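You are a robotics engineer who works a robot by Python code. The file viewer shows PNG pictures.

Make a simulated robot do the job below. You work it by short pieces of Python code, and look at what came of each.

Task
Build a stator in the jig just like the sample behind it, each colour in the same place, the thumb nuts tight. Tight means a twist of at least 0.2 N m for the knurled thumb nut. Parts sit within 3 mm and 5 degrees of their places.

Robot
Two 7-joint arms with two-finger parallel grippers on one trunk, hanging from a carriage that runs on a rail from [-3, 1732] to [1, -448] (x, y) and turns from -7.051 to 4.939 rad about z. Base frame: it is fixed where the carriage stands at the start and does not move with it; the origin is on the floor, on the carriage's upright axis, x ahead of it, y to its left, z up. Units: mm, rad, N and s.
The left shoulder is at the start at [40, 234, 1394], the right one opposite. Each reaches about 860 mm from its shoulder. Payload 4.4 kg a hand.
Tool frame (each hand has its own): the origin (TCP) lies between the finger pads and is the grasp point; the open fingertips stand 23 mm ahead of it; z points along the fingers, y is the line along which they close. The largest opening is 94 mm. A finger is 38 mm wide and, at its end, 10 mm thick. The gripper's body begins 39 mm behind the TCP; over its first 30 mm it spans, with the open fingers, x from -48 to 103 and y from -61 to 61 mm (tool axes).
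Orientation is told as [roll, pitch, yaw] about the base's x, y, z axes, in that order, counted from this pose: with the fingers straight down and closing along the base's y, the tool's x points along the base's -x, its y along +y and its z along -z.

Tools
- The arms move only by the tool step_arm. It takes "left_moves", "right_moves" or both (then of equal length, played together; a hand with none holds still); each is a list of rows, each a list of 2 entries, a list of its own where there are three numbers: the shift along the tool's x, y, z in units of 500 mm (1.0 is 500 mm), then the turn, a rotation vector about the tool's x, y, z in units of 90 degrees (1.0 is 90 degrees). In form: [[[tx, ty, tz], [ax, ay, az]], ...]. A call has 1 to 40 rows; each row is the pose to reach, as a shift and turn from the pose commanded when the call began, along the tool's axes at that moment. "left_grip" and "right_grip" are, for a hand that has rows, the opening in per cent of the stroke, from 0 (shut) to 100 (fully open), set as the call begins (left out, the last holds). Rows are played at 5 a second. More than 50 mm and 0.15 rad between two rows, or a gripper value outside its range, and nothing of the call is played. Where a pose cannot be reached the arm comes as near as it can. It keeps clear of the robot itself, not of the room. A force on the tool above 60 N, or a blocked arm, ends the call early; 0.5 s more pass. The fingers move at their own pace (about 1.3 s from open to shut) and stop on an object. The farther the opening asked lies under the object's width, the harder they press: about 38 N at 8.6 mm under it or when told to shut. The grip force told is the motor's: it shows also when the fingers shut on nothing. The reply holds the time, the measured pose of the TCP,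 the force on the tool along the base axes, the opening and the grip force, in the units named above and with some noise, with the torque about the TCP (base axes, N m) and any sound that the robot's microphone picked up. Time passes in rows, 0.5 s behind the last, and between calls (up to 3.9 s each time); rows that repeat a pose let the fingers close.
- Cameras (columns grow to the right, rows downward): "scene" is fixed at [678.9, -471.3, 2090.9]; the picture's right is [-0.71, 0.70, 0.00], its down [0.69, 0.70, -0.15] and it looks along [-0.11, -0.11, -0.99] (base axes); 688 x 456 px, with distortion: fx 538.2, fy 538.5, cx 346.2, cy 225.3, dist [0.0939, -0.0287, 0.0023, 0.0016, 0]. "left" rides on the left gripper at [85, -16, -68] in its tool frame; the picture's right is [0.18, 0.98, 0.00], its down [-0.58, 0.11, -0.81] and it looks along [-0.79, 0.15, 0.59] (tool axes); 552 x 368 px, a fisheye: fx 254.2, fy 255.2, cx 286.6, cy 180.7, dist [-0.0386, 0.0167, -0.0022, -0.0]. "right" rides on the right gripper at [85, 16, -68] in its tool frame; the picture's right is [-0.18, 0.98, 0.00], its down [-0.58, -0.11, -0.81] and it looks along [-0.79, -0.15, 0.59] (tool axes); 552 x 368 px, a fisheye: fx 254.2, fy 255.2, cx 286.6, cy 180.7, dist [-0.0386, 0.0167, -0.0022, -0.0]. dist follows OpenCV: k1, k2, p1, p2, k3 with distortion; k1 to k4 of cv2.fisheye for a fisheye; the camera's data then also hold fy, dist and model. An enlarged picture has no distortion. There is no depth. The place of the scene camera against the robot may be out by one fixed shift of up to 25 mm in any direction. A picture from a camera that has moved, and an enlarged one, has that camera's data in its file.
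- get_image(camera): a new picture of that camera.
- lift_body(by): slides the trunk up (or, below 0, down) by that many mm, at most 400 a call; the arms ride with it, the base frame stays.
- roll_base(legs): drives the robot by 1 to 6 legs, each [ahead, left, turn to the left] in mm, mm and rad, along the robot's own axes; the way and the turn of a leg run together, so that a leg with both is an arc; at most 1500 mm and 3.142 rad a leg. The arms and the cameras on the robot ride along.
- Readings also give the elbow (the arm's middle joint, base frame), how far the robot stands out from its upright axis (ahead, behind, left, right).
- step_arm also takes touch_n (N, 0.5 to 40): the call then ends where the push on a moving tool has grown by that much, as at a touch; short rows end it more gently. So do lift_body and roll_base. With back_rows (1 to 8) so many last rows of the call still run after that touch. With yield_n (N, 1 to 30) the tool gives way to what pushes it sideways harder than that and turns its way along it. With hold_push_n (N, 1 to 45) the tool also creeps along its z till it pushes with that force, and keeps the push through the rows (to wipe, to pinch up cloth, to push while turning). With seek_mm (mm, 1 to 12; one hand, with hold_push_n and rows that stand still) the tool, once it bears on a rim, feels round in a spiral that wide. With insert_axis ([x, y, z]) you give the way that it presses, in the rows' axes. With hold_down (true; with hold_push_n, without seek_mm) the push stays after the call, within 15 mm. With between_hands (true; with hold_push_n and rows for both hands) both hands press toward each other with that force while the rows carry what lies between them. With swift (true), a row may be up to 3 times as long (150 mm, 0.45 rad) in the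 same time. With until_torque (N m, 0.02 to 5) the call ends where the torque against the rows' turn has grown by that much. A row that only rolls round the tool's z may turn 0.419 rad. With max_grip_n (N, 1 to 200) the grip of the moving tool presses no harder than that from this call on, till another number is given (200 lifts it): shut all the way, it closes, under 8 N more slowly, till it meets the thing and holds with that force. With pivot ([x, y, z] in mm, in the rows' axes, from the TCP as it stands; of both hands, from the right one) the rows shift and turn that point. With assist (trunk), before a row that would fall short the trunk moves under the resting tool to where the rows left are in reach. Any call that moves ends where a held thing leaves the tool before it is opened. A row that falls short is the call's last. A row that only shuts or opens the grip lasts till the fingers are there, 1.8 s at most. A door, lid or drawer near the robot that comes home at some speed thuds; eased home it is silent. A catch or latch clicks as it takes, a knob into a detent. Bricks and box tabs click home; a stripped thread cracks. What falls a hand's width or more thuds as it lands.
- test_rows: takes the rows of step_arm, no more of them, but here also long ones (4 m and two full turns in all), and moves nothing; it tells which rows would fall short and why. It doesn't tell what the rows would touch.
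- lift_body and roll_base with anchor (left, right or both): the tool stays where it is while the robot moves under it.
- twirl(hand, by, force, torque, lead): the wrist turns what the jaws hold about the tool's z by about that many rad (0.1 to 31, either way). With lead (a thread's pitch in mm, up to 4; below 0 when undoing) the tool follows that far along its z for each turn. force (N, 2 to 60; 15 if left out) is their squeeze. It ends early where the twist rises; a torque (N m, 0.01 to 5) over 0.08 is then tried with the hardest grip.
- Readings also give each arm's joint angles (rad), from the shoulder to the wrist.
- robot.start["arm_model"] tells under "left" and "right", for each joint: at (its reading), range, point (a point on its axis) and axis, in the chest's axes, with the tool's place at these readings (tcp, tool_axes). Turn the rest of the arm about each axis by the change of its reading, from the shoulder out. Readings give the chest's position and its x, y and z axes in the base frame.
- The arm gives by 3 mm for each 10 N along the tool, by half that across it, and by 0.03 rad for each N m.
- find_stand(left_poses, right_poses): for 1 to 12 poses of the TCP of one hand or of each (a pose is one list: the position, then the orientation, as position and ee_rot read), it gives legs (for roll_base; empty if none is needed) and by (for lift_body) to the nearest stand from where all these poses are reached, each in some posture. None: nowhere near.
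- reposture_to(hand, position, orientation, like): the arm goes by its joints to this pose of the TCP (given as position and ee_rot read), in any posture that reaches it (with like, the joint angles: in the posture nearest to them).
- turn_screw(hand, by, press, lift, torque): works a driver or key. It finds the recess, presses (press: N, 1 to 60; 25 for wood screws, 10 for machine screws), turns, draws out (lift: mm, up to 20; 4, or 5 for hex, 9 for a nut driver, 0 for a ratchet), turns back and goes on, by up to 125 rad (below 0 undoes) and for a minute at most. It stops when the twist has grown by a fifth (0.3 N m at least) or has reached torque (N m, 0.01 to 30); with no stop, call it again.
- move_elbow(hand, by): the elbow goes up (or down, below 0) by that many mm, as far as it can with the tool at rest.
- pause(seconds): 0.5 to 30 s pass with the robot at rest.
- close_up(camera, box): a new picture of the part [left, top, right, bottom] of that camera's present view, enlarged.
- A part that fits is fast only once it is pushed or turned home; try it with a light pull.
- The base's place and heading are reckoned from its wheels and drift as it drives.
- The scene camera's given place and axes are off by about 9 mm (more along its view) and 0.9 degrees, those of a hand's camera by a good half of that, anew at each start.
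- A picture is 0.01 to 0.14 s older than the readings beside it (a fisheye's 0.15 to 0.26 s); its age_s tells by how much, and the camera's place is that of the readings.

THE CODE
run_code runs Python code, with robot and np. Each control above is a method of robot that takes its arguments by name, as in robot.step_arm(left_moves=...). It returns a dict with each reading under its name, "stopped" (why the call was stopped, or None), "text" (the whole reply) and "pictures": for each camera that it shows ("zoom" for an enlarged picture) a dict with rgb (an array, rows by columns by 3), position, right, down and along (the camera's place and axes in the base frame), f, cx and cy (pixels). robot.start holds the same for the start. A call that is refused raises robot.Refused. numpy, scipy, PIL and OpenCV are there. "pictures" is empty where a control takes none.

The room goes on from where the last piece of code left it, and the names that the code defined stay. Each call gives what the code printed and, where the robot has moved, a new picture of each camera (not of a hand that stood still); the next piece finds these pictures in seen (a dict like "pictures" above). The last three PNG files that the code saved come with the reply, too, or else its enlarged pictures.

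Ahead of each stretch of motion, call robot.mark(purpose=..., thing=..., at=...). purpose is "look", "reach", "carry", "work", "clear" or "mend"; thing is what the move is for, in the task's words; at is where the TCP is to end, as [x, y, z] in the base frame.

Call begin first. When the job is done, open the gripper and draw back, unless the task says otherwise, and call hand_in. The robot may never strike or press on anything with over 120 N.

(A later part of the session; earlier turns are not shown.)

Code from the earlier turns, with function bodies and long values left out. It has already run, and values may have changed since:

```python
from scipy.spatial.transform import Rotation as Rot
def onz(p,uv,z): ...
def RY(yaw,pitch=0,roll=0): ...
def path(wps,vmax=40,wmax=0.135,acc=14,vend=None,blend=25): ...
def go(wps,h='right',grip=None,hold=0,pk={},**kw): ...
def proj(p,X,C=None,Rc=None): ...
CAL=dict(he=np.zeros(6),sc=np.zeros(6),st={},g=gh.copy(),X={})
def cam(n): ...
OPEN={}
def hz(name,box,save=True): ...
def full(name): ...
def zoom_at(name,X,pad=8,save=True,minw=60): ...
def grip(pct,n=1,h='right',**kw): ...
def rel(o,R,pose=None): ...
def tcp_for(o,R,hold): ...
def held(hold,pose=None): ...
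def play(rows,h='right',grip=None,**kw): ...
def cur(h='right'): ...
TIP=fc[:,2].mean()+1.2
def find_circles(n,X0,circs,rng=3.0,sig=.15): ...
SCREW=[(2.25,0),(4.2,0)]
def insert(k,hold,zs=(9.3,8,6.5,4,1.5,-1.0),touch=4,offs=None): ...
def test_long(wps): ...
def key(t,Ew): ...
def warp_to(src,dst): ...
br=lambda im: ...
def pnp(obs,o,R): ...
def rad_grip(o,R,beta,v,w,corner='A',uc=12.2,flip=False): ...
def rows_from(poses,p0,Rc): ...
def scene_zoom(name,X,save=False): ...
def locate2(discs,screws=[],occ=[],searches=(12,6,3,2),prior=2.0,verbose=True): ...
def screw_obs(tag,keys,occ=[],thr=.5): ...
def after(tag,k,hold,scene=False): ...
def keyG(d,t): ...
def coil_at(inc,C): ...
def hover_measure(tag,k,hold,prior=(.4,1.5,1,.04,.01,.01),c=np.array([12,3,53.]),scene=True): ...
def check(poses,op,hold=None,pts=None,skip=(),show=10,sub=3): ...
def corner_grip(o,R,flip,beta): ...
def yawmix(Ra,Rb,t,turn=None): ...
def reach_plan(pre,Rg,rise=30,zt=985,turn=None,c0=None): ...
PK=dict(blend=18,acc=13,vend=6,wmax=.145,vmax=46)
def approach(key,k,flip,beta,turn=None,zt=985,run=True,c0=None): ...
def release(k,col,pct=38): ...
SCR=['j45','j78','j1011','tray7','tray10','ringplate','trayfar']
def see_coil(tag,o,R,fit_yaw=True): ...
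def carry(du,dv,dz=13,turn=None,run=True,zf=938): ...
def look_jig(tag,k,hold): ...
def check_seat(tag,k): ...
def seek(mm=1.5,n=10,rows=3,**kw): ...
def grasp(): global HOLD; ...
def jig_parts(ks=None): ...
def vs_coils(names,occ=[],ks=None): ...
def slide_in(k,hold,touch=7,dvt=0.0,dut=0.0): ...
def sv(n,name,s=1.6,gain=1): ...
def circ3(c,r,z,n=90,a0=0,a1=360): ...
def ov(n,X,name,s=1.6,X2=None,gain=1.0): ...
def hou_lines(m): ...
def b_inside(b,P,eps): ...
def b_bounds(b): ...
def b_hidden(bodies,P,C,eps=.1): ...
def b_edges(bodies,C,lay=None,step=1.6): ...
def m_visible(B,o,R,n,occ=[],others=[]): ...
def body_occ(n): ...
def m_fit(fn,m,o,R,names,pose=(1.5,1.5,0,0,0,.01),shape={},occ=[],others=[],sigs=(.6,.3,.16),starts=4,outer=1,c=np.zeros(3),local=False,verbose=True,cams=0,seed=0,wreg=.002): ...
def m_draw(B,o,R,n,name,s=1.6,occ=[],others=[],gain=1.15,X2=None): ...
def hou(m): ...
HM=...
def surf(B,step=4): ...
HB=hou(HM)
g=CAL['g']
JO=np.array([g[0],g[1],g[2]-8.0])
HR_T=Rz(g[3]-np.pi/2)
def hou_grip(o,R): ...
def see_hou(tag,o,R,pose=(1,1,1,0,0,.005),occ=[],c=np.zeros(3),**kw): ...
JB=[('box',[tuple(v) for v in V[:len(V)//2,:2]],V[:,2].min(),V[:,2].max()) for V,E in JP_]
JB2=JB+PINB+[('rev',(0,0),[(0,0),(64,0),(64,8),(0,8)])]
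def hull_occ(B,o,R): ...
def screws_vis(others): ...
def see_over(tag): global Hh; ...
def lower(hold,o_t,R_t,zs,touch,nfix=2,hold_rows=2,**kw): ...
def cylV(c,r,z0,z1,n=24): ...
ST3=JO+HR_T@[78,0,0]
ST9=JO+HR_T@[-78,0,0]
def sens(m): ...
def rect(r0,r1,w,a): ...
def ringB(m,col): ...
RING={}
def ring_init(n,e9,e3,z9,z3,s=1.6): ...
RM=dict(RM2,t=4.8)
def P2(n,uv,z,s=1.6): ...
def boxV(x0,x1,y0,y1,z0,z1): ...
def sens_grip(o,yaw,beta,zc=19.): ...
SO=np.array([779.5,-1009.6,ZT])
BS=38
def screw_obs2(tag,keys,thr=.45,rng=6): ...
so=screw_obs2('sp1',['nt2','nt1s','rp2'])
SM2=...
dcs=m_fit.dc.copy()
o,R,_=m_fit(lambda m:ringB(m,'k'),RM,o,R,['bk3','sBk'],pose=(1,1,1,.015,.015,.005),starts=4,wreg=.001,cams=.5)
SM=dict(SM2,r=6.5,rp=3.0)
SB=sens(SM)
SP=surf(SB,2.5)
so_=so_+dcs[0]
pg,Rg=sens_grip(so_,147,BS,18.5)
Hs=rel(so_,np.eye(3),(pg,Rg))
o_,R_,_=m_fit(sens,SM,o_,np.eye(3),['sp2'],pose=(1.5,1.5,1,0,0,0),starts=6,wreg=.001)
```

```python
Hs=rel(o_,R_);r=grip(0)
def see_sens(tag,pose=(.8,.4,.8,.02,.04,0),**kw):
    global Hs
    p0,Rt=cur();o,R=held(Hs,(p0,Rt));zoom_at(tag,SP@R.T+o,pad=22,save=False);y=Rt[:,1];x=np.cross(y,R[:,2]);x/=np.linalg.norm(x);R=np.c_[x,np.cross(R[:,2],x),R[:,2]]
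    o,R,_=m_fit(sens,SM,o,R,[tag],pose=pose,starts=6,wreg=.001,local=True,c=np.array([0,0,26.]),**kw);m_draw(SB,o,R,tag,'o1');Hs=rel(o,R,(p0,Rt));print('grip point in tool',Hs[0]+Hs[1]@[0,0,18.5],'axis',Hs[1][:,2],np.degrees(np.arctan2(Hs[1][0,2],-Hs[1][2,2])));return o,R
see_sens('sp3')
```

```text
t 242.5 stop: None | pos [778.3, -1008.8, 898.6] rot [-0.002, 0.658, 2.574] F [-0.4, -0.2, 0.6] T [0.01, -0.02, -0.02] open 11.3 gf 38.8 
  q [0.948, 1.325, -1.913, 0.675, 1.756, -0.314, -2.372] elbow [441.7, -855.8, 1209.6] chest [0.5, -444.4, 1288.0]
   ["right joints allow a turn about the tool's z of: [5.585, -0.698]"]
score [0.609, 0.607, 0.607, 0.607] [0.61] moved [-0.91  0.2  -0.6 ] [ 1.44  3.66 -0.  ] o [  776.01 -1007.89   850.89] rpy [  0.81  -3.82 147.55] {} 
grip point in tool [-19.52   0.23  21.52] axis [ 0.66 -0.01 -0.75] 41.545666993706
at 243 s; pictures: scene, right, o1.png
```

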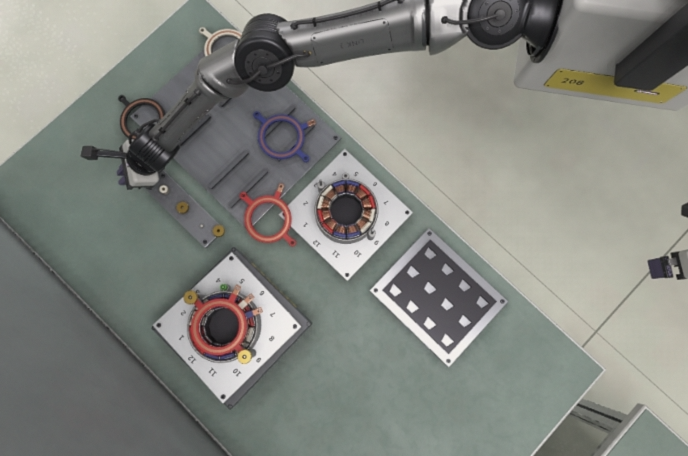

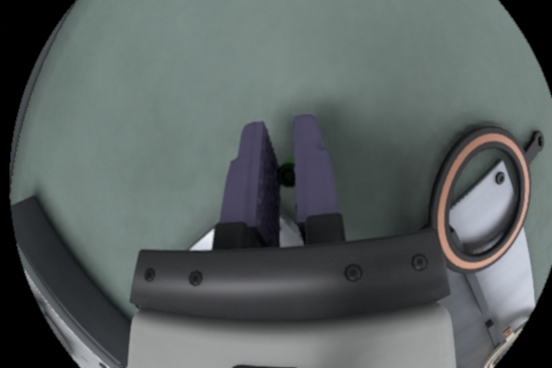

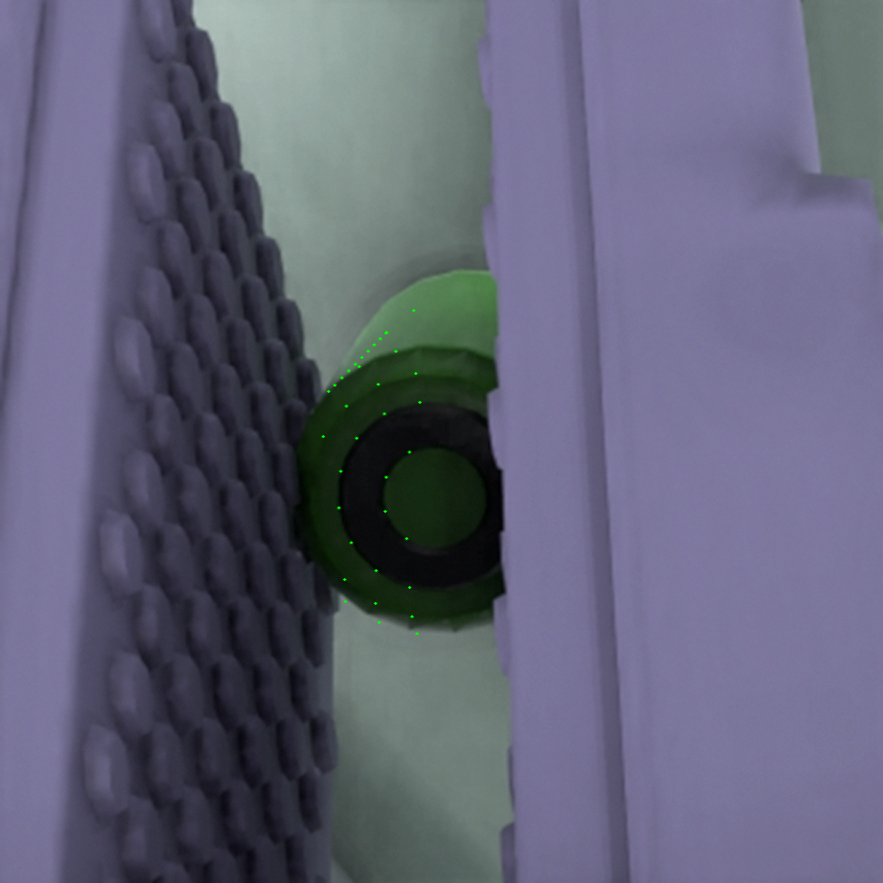

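```python
Hs=rel(o_,R_);Hs=(Hs[0],Hs[1])
def see_sens(tag,pose=(.8,.4,.8,.02,.04,0),**kw):
    global Hs
    p0,Rt=cur();o,R=held(Hs,(p0,Rt));zoom_at(tag,SP@R.T+o,pad=22,save=False);OPEN[tag]=15.5;y=Rt[:,1];x=np.cross(y,R[:,2]);x/=np.linalg.norm(x);R=np.c_[x,np.cross(R[:,2],x),R[:,2]]
    o,R,_=m_fit(sens,SM,o,R,[tag],pose=pose,starts=6,wreg=.001,local=True,c=np.array([0,0,26.]),**kw);m_draw(SB,o,R,tag,'o1');Hs=rel(o,R,(p0,Rt));print('grip point in tool',Hs[0]+Hs[1]@[0,0,18.5],'axis',Hs[1][:,2],np.degrees(np.arctan2(Hs[1][0,2],-Hs[1][2,2])));return o,R
see_sens('sp3',pose=(.8,.4,.5,0,.01,0))
```

```text
score [0.607, 0.607, 0.607, 0.607] [0.61] moved [ 1.65 -1.   -0.01] [0.14 0.22 0.  ] o [  778.03 -1008.82   851.56] rpy [  0.    -0.26 147.58] {} 
grip point in tool [-18.25   0.19  21.61] axis [ 0.62  0.   -0.79] 37.98779130602201
at 243 s; pictures: o1.png
```

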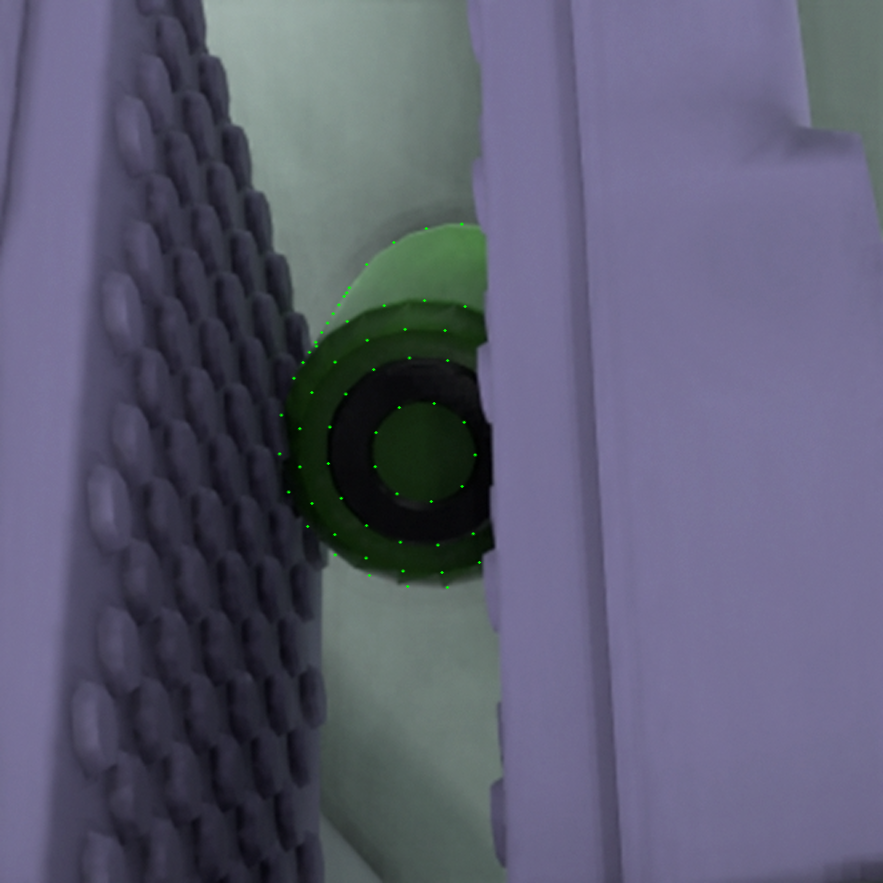

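```python
scene_zoom('sJ',JO+[0,0,50]);
def stator(m):
    B=[]
    for b in hou(HM)[:-1]: B.append(b)
    c=(m['lx'],m['ly']);B+=[('rev',c,[(m['rh'],HM['l0']),(HM['rl'],HM['l0']),(HM['rl'],m['l1']),(m['rh']+m['lc'],m['l1']),(m['rh'],m['l1']-m['lc'])])]
    return B
LM=dict(lx=HM['Dl']/2**.5,ly=-HM['Dl']/2**.5,rh=3.3,lc=.7,l1=46.65)
oj,Rj,_=m_fit(lambda m:JB2,{},JO,np.eye(3),['sJ'],pose=(.7,.7,0,0,0,.003),others=[(HB,JO,HR_T)],starts=2)
o1,R1,_=m_fit(stator,LM,oj,HR_T,['sJ'],pose=(.5,.5,0,0,0,.004),others=[(JB,oj,Rj)],starts=2);print('scene: housing-jig',o1-oj)
oj2,Rj2,_=m_fit(lambda m:JB2,{},JO,np.eye(3),['rl1c'],pose=(.7,.7,.7,0,0,.003),others=[(HB,JO,HR_T)],starts=2)
o2,R2,_=m_fit(stator,LM,oj2,HR_T,['rl1c'],pose=(.5,.5,.3,0,0,.004),others=[(JB,oj2,Rj2)],starts=2);print('hand: housing-jig',o2-oj2)
_,_,LM2=m_fit(lambda m:stator(m)[-1:],LM,o1,R1,['sJ'],pose=(.001,0,0,0,0,0),shape=dict(lx=.5,ly=.5,rh=.3,lc=.2),others=[(HB[:-1],o1,R1)],starts=1,sigs=(.3,.16))
_,_,LM3=m_fit(lambda m:stator(m)[-1:],LM,o2,R2,['rl1c'],pose=(.001,0,0,0,0,0),shape=dict(lx=.5,ly=.5,rh=.3,lc=.2),others=[(HB[:-1],o2,R2)],starts=1,sigs=(.3,.16))
m_draw(stator(LM2),o1,R1,'sJ','o1',2,others=[(JB,oj,Rj)])
```

```text
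score [0.66, 0.66] [0.66] moved [ 0.06 -0.    0.  ] [0. 0. 0.] o [ 501.14 -606.75  863.06] rpy [0. 0. 0.] {} 
score [0.676, 0.676] [0.68] moved [0.02 0.11 0.  ] [0.   0.   0.03] o [ 501.17 -606.64  863.06] rpy [  0.     0.   -89.93] {} 
scene: housing-jig [0.02 0.11 0.  ]
score [0.596, 0.596] [0.6] moved [-1.18 -0.38 -0.06] [ 0.    0.   -0.03] o [ 499.9  -607.13  863.01] rpy [ 0.    0.   -0.03] {} 
score [0.556, 0.556] [0.56] moved [-0.28  0.19  0.2 ] [ 0.    0.   -0.11] o [ 499.62 -606.95  863.2 ] rpy [  0.     0.   -90.08] {} 
hand: housing-jig [-0.28  0.19  0.2 ]
score [0.661] [0.66] moved [-0.  0.  0.] [0. 0. 0.] o [ 501.17 -606.64  863.06] rpy [  0.     0.   -89.93] {'lx': 54.5, 'ly': -54.73, 'rh': 3.63, 'lc': 0.6} 
score [0.65] [0.66] moved [-0.  0.  0.] [0. 0. 0.] o [ 499.62 -606.95  863.2 ] rpy [  0.     0.   -90.08] {'lx': 54.76, 'ly': -54.64, 'rh': 2.84, 'lc': 0.34}
at 243 s; pictures: o1.png
```

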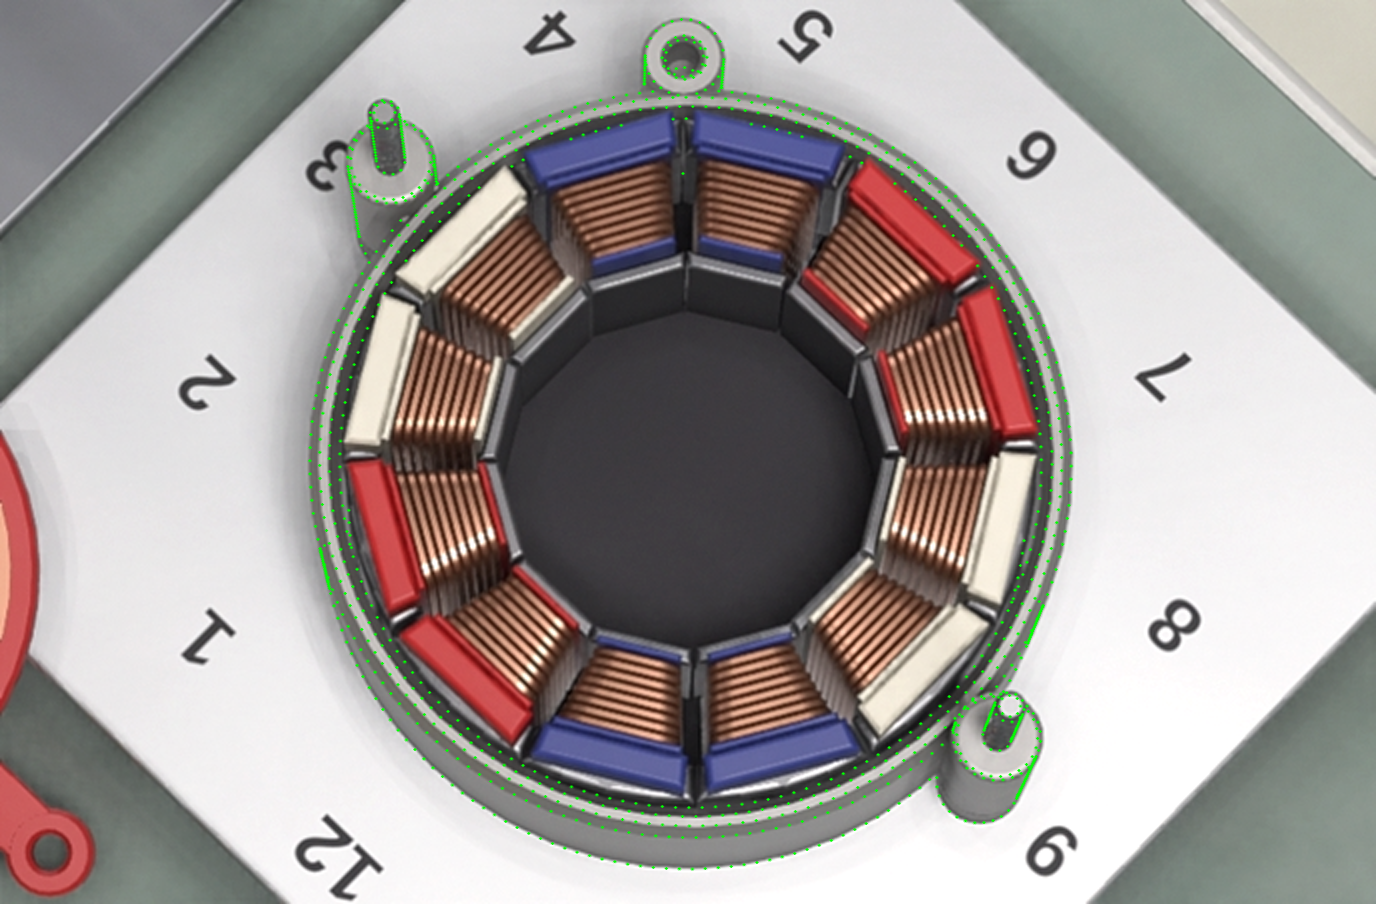

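```python
LM.update(lx=54.6,ly=-54.7,rh=3.3,lc=.7)
def rotB(B,a):
    c,s=np.cos(a),np.sin(a);f=lambda v:(c*v[0]-s*v[1],s*v[0]+c*v[1]);return [(b[0],f(b[1]),b[2]) if b[0]!='box' else ('box',[f(v) for v in b[1]],b[2],b[3]) for b in B]
STB=JB+rotB(stator(LM),-np.pi/2+g[3]);LUGJ=np.array([-54.65,-54.65,46.65]);LUG=JO+LUGJ
def sens_pose(tip,yaw):
    """TCP that holds the sensor upright with its tip at this point"""
    a=Hs[1][:,2];R=RY(np.radians(yaw),np.arctan2(a[0],-a[2]));w=R@a;R=Rot.from_rotvec(np.cross(w,[0,0,1])).as_matrix()@R;return tip-R@Hs[0],R
c0=cur();t0,_=held(Hs,c0);t1=LUG+[0,0,7]
wp=[sens_pose(t0+[-3,3,40],147)]+[sens_pose(np.r_[(t0+(t1-t0)*t)[:2]+np.array([-.72,-.69])*off,z],147+(45-147)*s) for t,z,s,off in((.15,935,.08,3),(.5,955,.55,14),(.85,955,.97,14),(1,945,1,2))]+[sens_pose(t1,45)]
poses=[c0]+path([c0]+wp,**dict(PK,vend=5,vmax=44));a=check(poses[1:],12,Hs,pts=SP,show=14);rows=rows_from(poses[1:],*c0);t=robot.test_rows(right_moves=rows)['text'];print(t)
if a>4 and 'short' not in t:
    robot.mark(purpose='carry',thing='green sensor to the lug',at=wp[-1][0].tolist());play(rows+[rows[-1]]*2)
```

```text
clear: {'load/housing': '6.2@20.0', 'load/lug': '6.9@20.0', 'load/P4': '9.1@20.0', 'load/P5': '9.1@20.0', 'load/table': '12.6@0.0'} of 20
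every row is in reach
t 247.2 stop: None | pos [447.8, -661.2, 960.8] rot [-0.007, 0.658, 0.779] F [-1.1, -0.8, 0.1] T [-0.01, -0.03, 0.06] open 11.3 gf 38.2 
  q [1.227, 1.395, -1.836, 2.1, 1.546, -1.648, 0.555] elbow [444.2, -864.4, 1250.2] chest [0.9, -444.5, 1289.6]
   ["right joints allow a turn about the tool's z of: [2.443, -3.491]"]
at 247 s; pictures: scene, right
```

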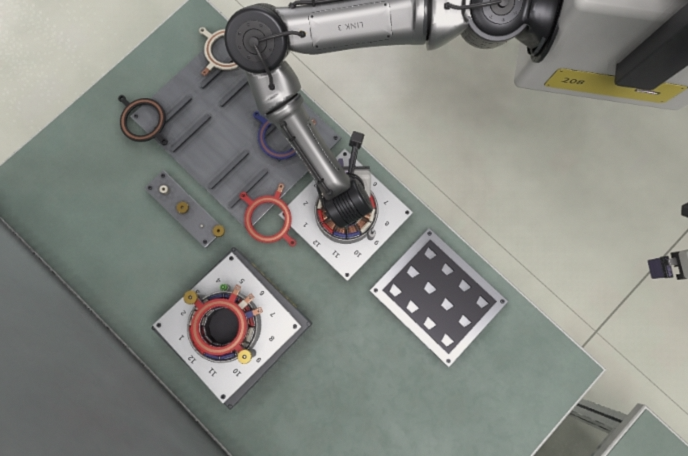

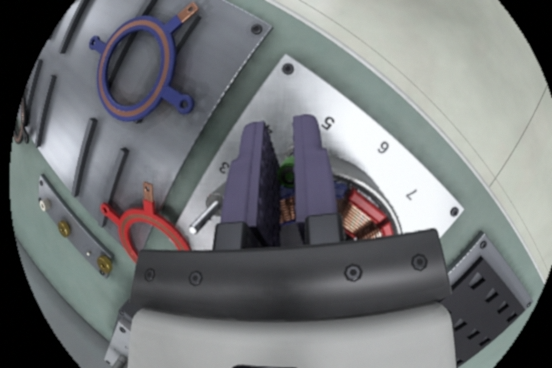

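```python
def see_stator(tag,others=[],keys=SCR,B=None,name='o2',box=None):
    so=screw_obs(tag,keys)
    if so: locate2([],so,searches=(2,),prior=1.5)
    if box is None: zoom_at(tag+'c',np.vstack([circ3(JO,70,JO[2]+58,20),circ3(JO,80,JO[2],20),[ST3+[0,0,96],ST9+[0,0,96]]]),pad=4,save=False)
    else: hz(tag+'c',box,save=False)
    B=B or STB;oj,Rj,_=m_fit(lambda m:B,{},JO,np.eye(3),[tag+'c'],pose=(.5,.5,.5,0,0,.002),others=others,starts=3);m_draw(B,oj,Rj,tag+'c',name,others=others);return oj,Rj
o_,R_=held(Hs);oj,Rj=see_stator('sq1',[(SB,o_,R_)],box=[175,130,410,250]);o_,R_=see_sens('sq1s',pose=(.4,.3,.3,0,.01,0));print('tip vs lug',o_-(oj+Rj@LUGJ),'axis',R_[:,2])
m_draw(STB,oj,Rj,'sq1s','o3',others=[(SB,o_,R_)],gain=1.5)
```

```text
j45 score 0.67 shift mm [1.52 1.12]
  ringplate score 0.69 shift mm [1.41 1.29]
station [ 0.01 -1.76  0.26 -0.1   0.04 -0.21] +- [0.19 0.27 0.77] n [] 2 med 0.04
score [0.64, 0.64, 0.64] [0.64] moved [-0.08 -0.35  0.07] [0.   0.   0.06] o [ 501.   -607.1   863.13] rpy [0.   0.   0.06] {} 
score [0.65, 0.65, 0.65, 0.65] [0.65] moved [ 0.21  0.17 -0.26] [ 0.01 -0.01  0.  ] o [ 448.26 -660.27  913.7 ] rpy [-0.31 -0.38 44.74] {} 
grip point in tool [-18.63   0.16  21.64] axis [ 0.62  0.   -0.79] 38.000629449308605
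tip vs lug [1.86 1.54 3.92] axis [-0.01 -0.    1.  ]
at 247 s; pictures: o2.png, o1.png, o3.png
```

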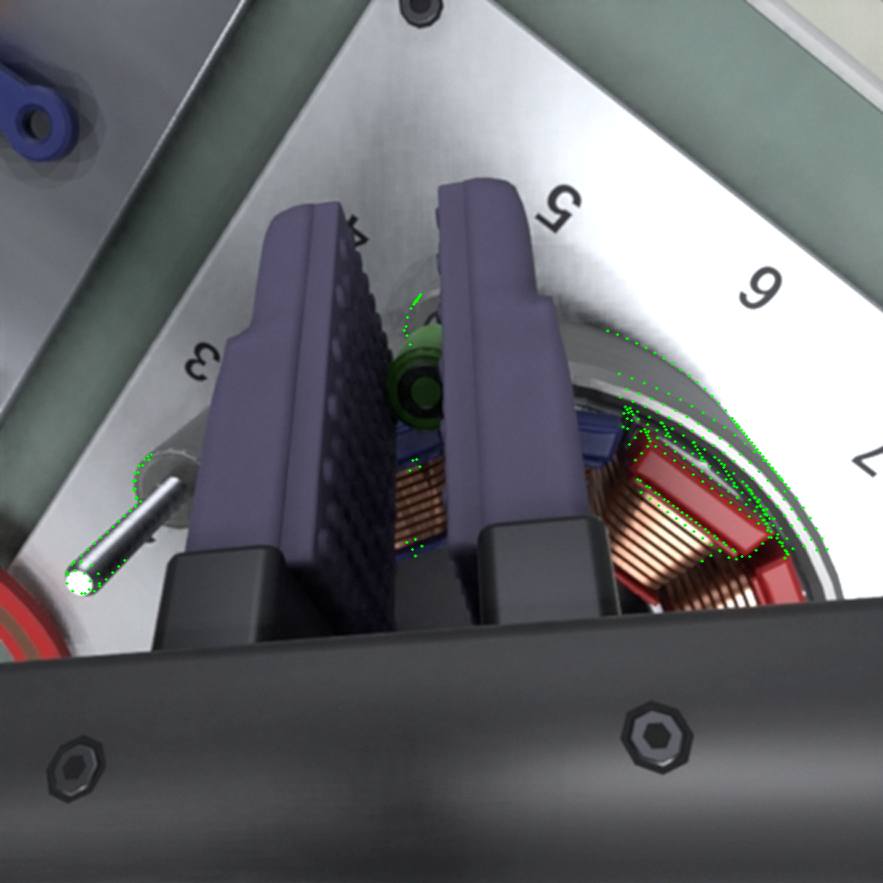

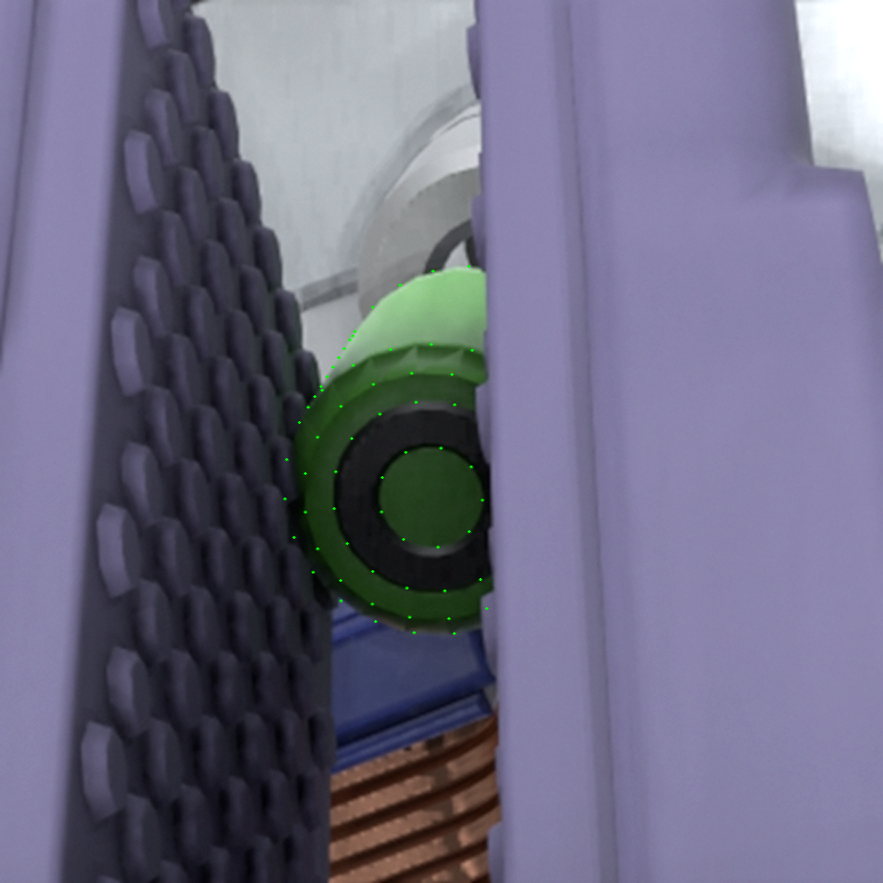

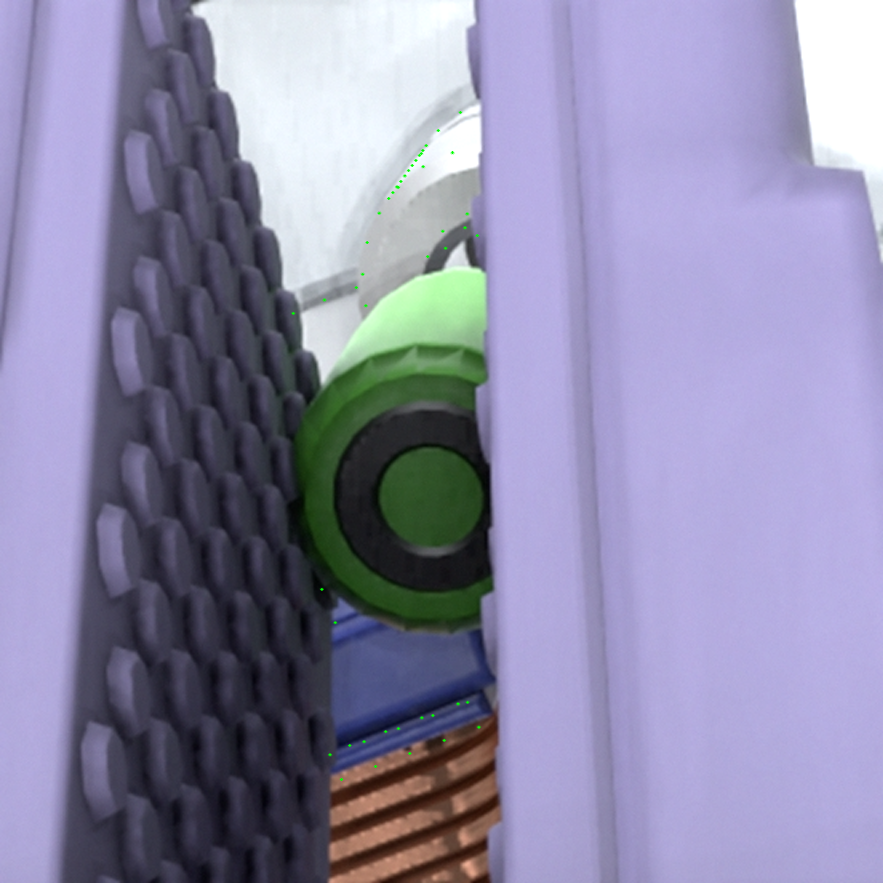

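```python
tl=oj+Rj@LUGJ;Rt_=Rot.from_rotvec(np.cross(R_[:,2],[0,0,1])).as_matrix()@R_
robot.mark(purpose='carry',thing='green sensor into the lug',at=tcp_for(tl-[0,0,14],Rt_,Hs)[0].tolist())
lower(Hs,tl,Rt_,[3.8,3.2,2,0.5,-1,-3,-5.5,-8,-10.5,-12.5,-14,-15.3,-16.5],7,hold_rows=0)
def sens_state(tag):
    o_,R_=held(Hs);oj,Rj=see_stator(tag,[(SB,o_,R_)],box=[175,130,410,250]);o_,R_=see_sens(tag+'s',pose=(.4,.3,.3,0,.015,0));print('tip vs lug',o_-(oj+Rj@LUGJ),'axis',R_[:,2]);return oj,Rj
oj,Rj=sens_state('sq2')
```

```text
t 249.9 stop: stopped in row 11 (right hand): the force on the tool changed by as much as was asked; the commanded pose now lies on the row's line, as far along as the tool got | pos [447.2, -660.3, 947.7] rot [0.004, 0.666, 0.785] F [1.0, 1.1, -1.2] T [0.03, -0.02, 0.01] open 11.3 gf 38.0 
  q [1.199, 1.377, -1.843, 2.073, 1.539, -1.621, 0.541] elbow [445.7, -862.1, 1246.2] chest [0.9, -444.4, 1289.5]
   ["right joints allow a turn about the tool's z of: [2.443, -3.491]", "stopped in row 11 (right hand): the force on the tool changed by as much as was asked; the commanded pose now lies on the row's line, as far along as the tool got"]
  j45 score 0.67 shift mm [-0.28  0.7 ]
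  ringplate score 0.69 shift mm [-0.75  0.44]
station [-0.85 -0.36 -1.54  0.15  0.   -0.37] +- [0.18 0.26 0.74] n [] 2 med 0.06
score [0.612, 0.612, 0.612] [0.61] moved [-0.14 -0.2   0.04] [ 0.  0. -0.] o [ 500.94 -606.95  863.11] rpy [ 0.  0. -0.] {} 
score [0.66, 0.66, 0.66, 0.66] [0.66] moved [ 0.03  0.02 -0.05] [ 0.08 -0.08 -0.  ] o [ 446.96 -661.17  900.69] rpy [ 0.19 -0.03 44.76] {} 
grip point in tool [-18.7    0.16  21.65] axis [ 0.62  0.   -0.79] 38.11883944198578
tip vs lug [ 0.67  0.43 -9.06] axis [ 0. -0.  1.]
at 250 s; pictures: scene, right, o2.png, o1.png
```

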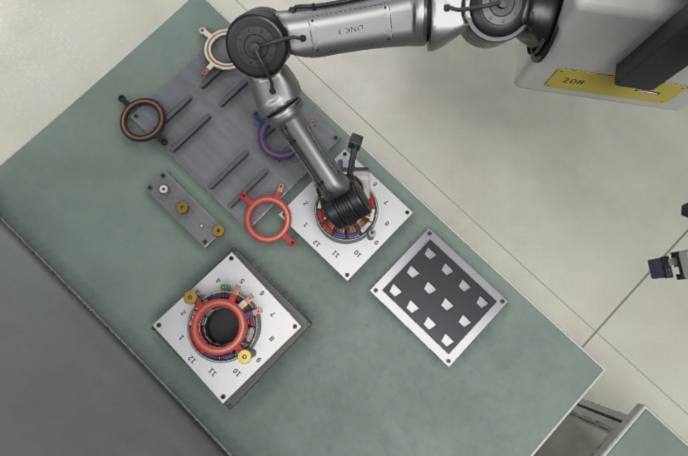

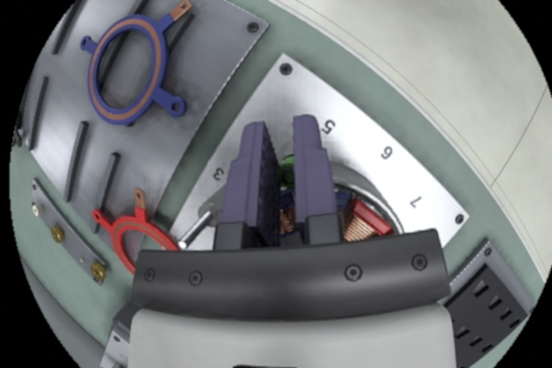

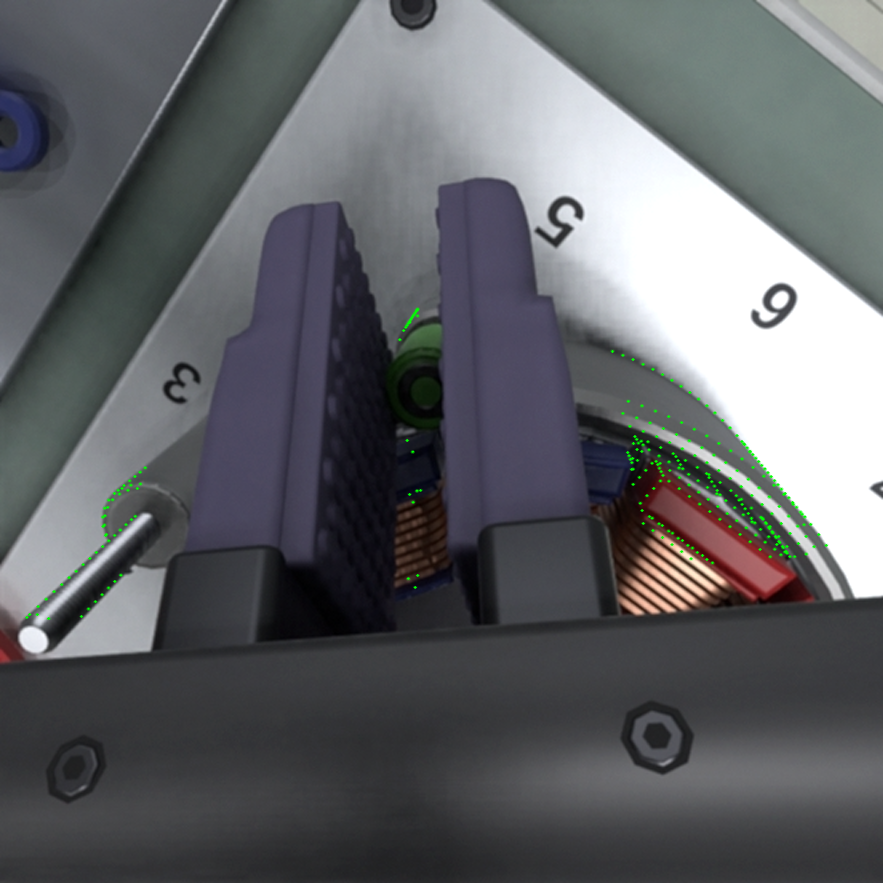

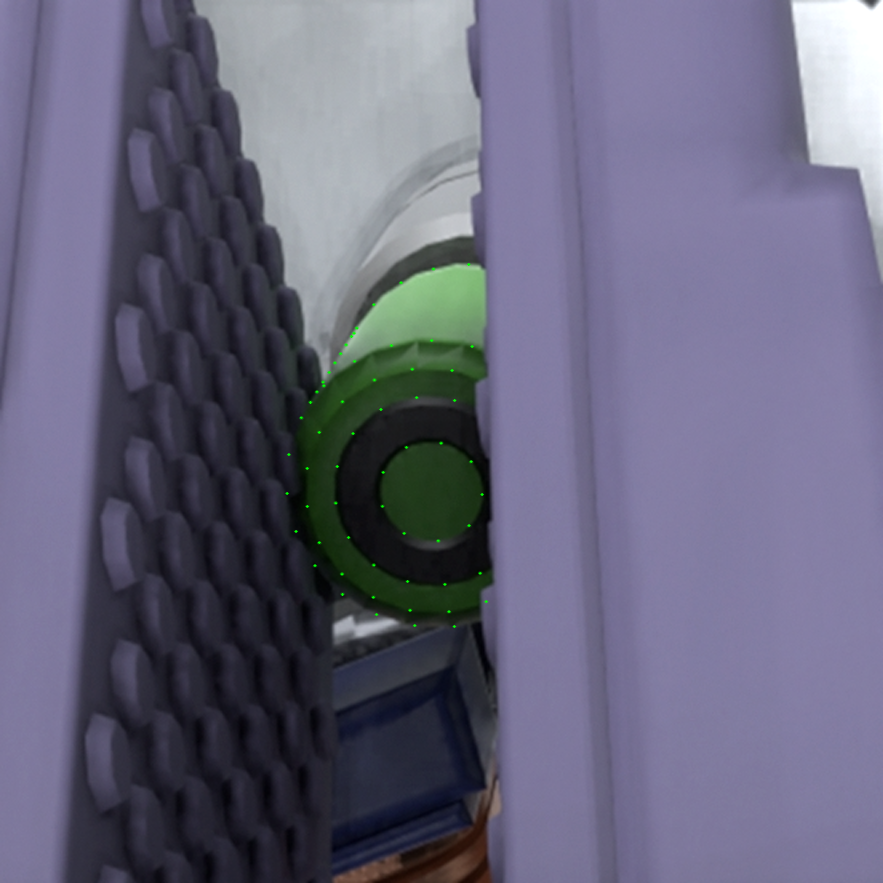

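```python
tl=oj+Rj@LUGJ;o_,R_=held(Hs);Rt_=Rot.from_rotvec(np.cross(R_[:,2],[0,0,1])).as_matrix()@R_
robot.mark(purpose='work',thing='press the green sensor home',at=tcp_for(tl-[0,0,14],Rt_,Hs)[0].tolist())
r=lower(Hs,tl,Rt_,[-10,-11.3,-12.6,-14,-15.2,-16.4,-17.5,-18.5],18,hold_rows=2);print(r['text'][:900])
oj,Rj=sens_state('sq3')
```

```text
t 252.0 stop: None | pos [447.5, -662.3, 944.3] rot [-0.002, 0.668, 0.783] F [-0.9, 1.1, 13.2] T [0.05, 0.02, 0.01] open 11.3 gf 37.8 
  q [1.189, 1.37, -1.845, 2.068, 1.529, -1.613, 0.546] elbow [449.8, -858.2, 1244.8] chest [1.4, -444.7, 1289.7]
   ["right joints allow a turn about the tool's z of: [2.443, -3.491]", 'heard: snap']
time: 252.0
left_position: [130.6, -40.9, 1001.7]
left_ee_rot: [0.001, 0.001, 0.9]
left_force: [0.9, 0.5, 0.3]
left_mean force: [0.22, -0.04, -0.26]
left_ft_torque: [0.04, 0.01, -0.01]
left_opening: 94.1
left_grip_force: 0.1
left_joint angles: [0.887, 1.108, -1.248, 2.379, 1.154, -1.574, 1.518]
left_elbow: [-154.7, 126.3, 1175.2]
right_position: [447.5, -662.3, 944.3]
right_ee_rot: [-0.002, 0.668, 0.783]
right_force: [-0.9, 1.1, 13.2]
right_mean force: [-0.75, 0.37, 13.13]
right_ft_torque: [0.05, 0.02, 0.01]
right_opening: 11.3
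right_grip_force: 37.8
right_joint angles: [1.189, 1.37, -1.845, 2.068, 1.529, -1.613, 0.546]
right_elbow: [449.8, -858.2, 1244.8]
right joints allow a turn about the tool's z of: [2.443, -3.491]
trunk travel left (down, up): [-427.0, 343.0]
robot x, y, heading: [0.4, -447.5, 0.602]
stands out: [410.0, 94.0, 626.0, 669.0]
chest position: [1.4, -444.7, 1289.7]
ches
  j45 score 0.67 shift mm [0.77 2.21]
  tray7 score 0.70 shift mm [0.7  2.37]
  ringplate score 0.71 shift mm [0.63 2.48]
station [-1.35 -1.88 -0.48 -0.49  0.14 -0.  ] +- [0.13 0.19 0.22] n [] 3 med 0.09
score [0.586, 0.586, 0.586] [0.59] moved [-0.56 -0.38 -0.4 ] [ 0.    0.   -0.01] o [ 500.52 -607.13  862.66] rpy [ 0.    0.   -0.01] {} 
score [0.65, 0.65, 0.65, 0.65] [0.65] moved [ 0.03  0.01 -0.11] [ 0.02 -0.02  0.  ] o [ 446.64 -661.44  895.58] rpy [-0.07  0.02 44.95] {} 
grip point in tool [-18.79   0.14  21.71] axis [ 0.62  0.   -0.79] 38.14567300575593
tip vs lug [  0.78   0.32 -13.73] axis [-0.  0.  1.]
at 252 s; pictures: scene, right, o2.png, o1.png
```

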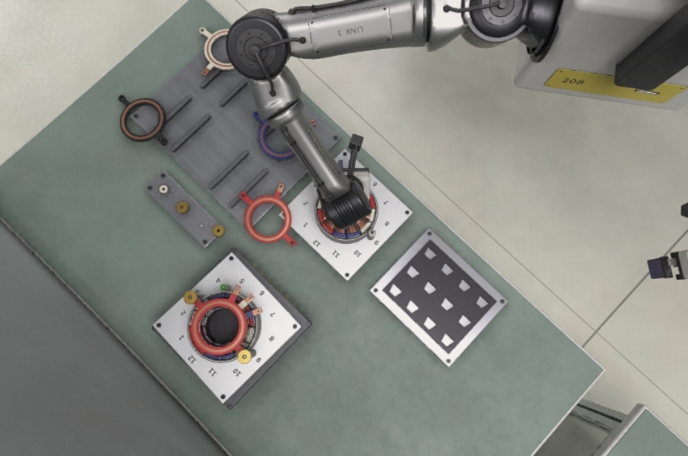

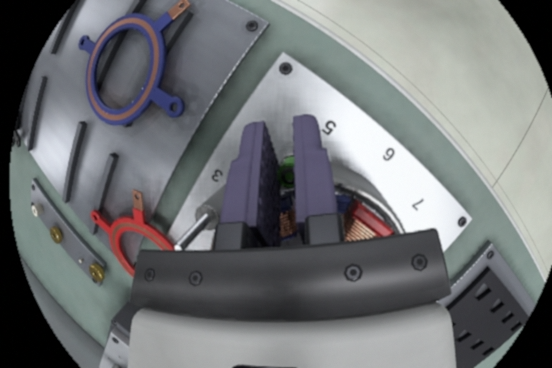

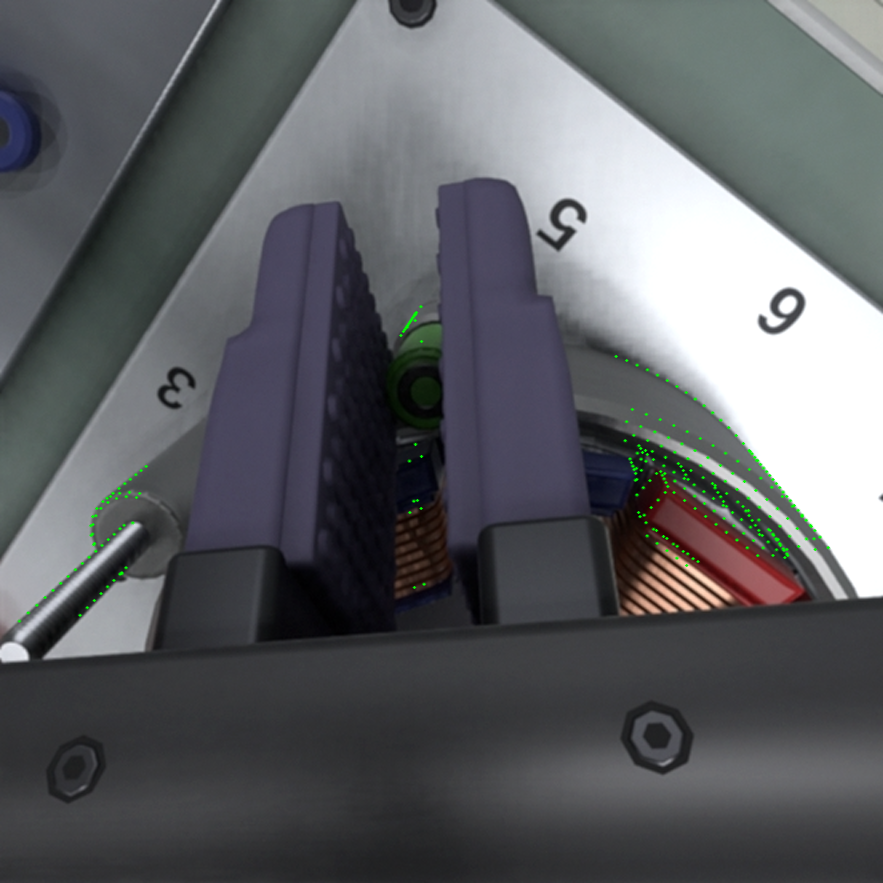

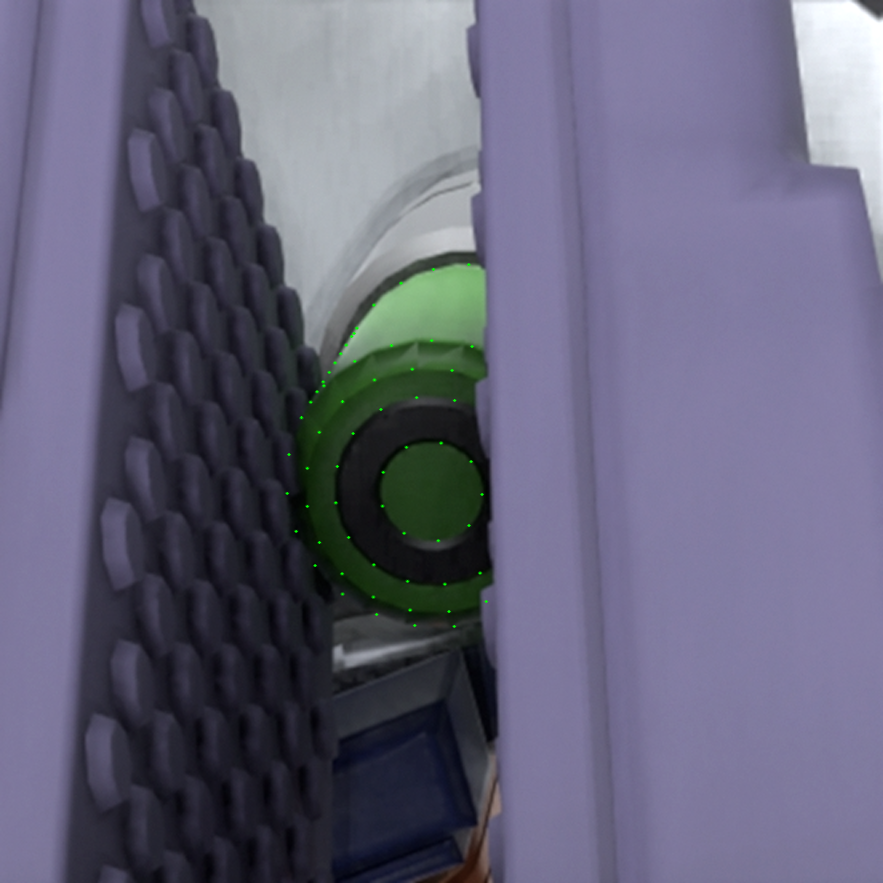

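```python
robot.mark(purpose='work',thing='light pull on the green sensor',at=(cur()[0]+[0,0,1]).tolist())
p0,Rt=cur();rows=rows_from([(p0+[0,0,z],Rt) for z in(2.5,4.6,5.8,5.8,5.8,5.8)],p0,Rt);r=play(rows);print(r['right_mean force'])
oj,Rj=sens_state('sq4')
```

```text
t 253.3 stop: None | pos [446.0, -661.0, 944.7] rot [-0.009, 0.662, 0.777] F [3.2, 0.9, -3.6] T [0.02, -0.13, 0.04] open 11.3 gf 38.0 
  q [1.189, 1.374, -1.845, 2.073, 1.524, -1.613, 0.553] elbow [447.7, -862.9, 1243.2] chest [1.2, -444.3, 1289.6]
   ["right joints allow a turn about the tool's z of: [2.443, -3.491]"]
[3.02, 0.58, -3.12]
  j45 score 0.66 shift mm [-0.1  -0.72]
  tray7 score 0.71 shift mm [0.66 0.53]
  ringplate score 0.70 shift mm [-0.49 -0.82]
station [ 0.2   0.37 -1.    0.05  0.01  0.9 ] +- [0.13 0.19 0.22] n [] 3 med 0.08
score [0.577, 0.576, 0.509] [0.58] moved [-0.84 -0.24  0.09] [ 0.    0.   -0.02] o [ 500.24 -606.98  863.15] rpy [ 0.    0.   -0.02] {} 
score [0.665, 0.665, 0.665, 0.665] [0.67] moved [ 0.02 -0.01 -0.05] [ 0. -0.  0.] o [ 446.24 -661.33  896.25] rpy [-0.43 -0.28 44.9 ] {} 
grip point in tool [-18.83   0.12  21.75] axis [ 0.62  0.   -0.79] 38.14690378626809
tip vs lug [  0.67   0.29 -13.55] axis [-0.01  0.    1.  ]
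at 253 s; pictures: scene, o2.png, o1.png
```

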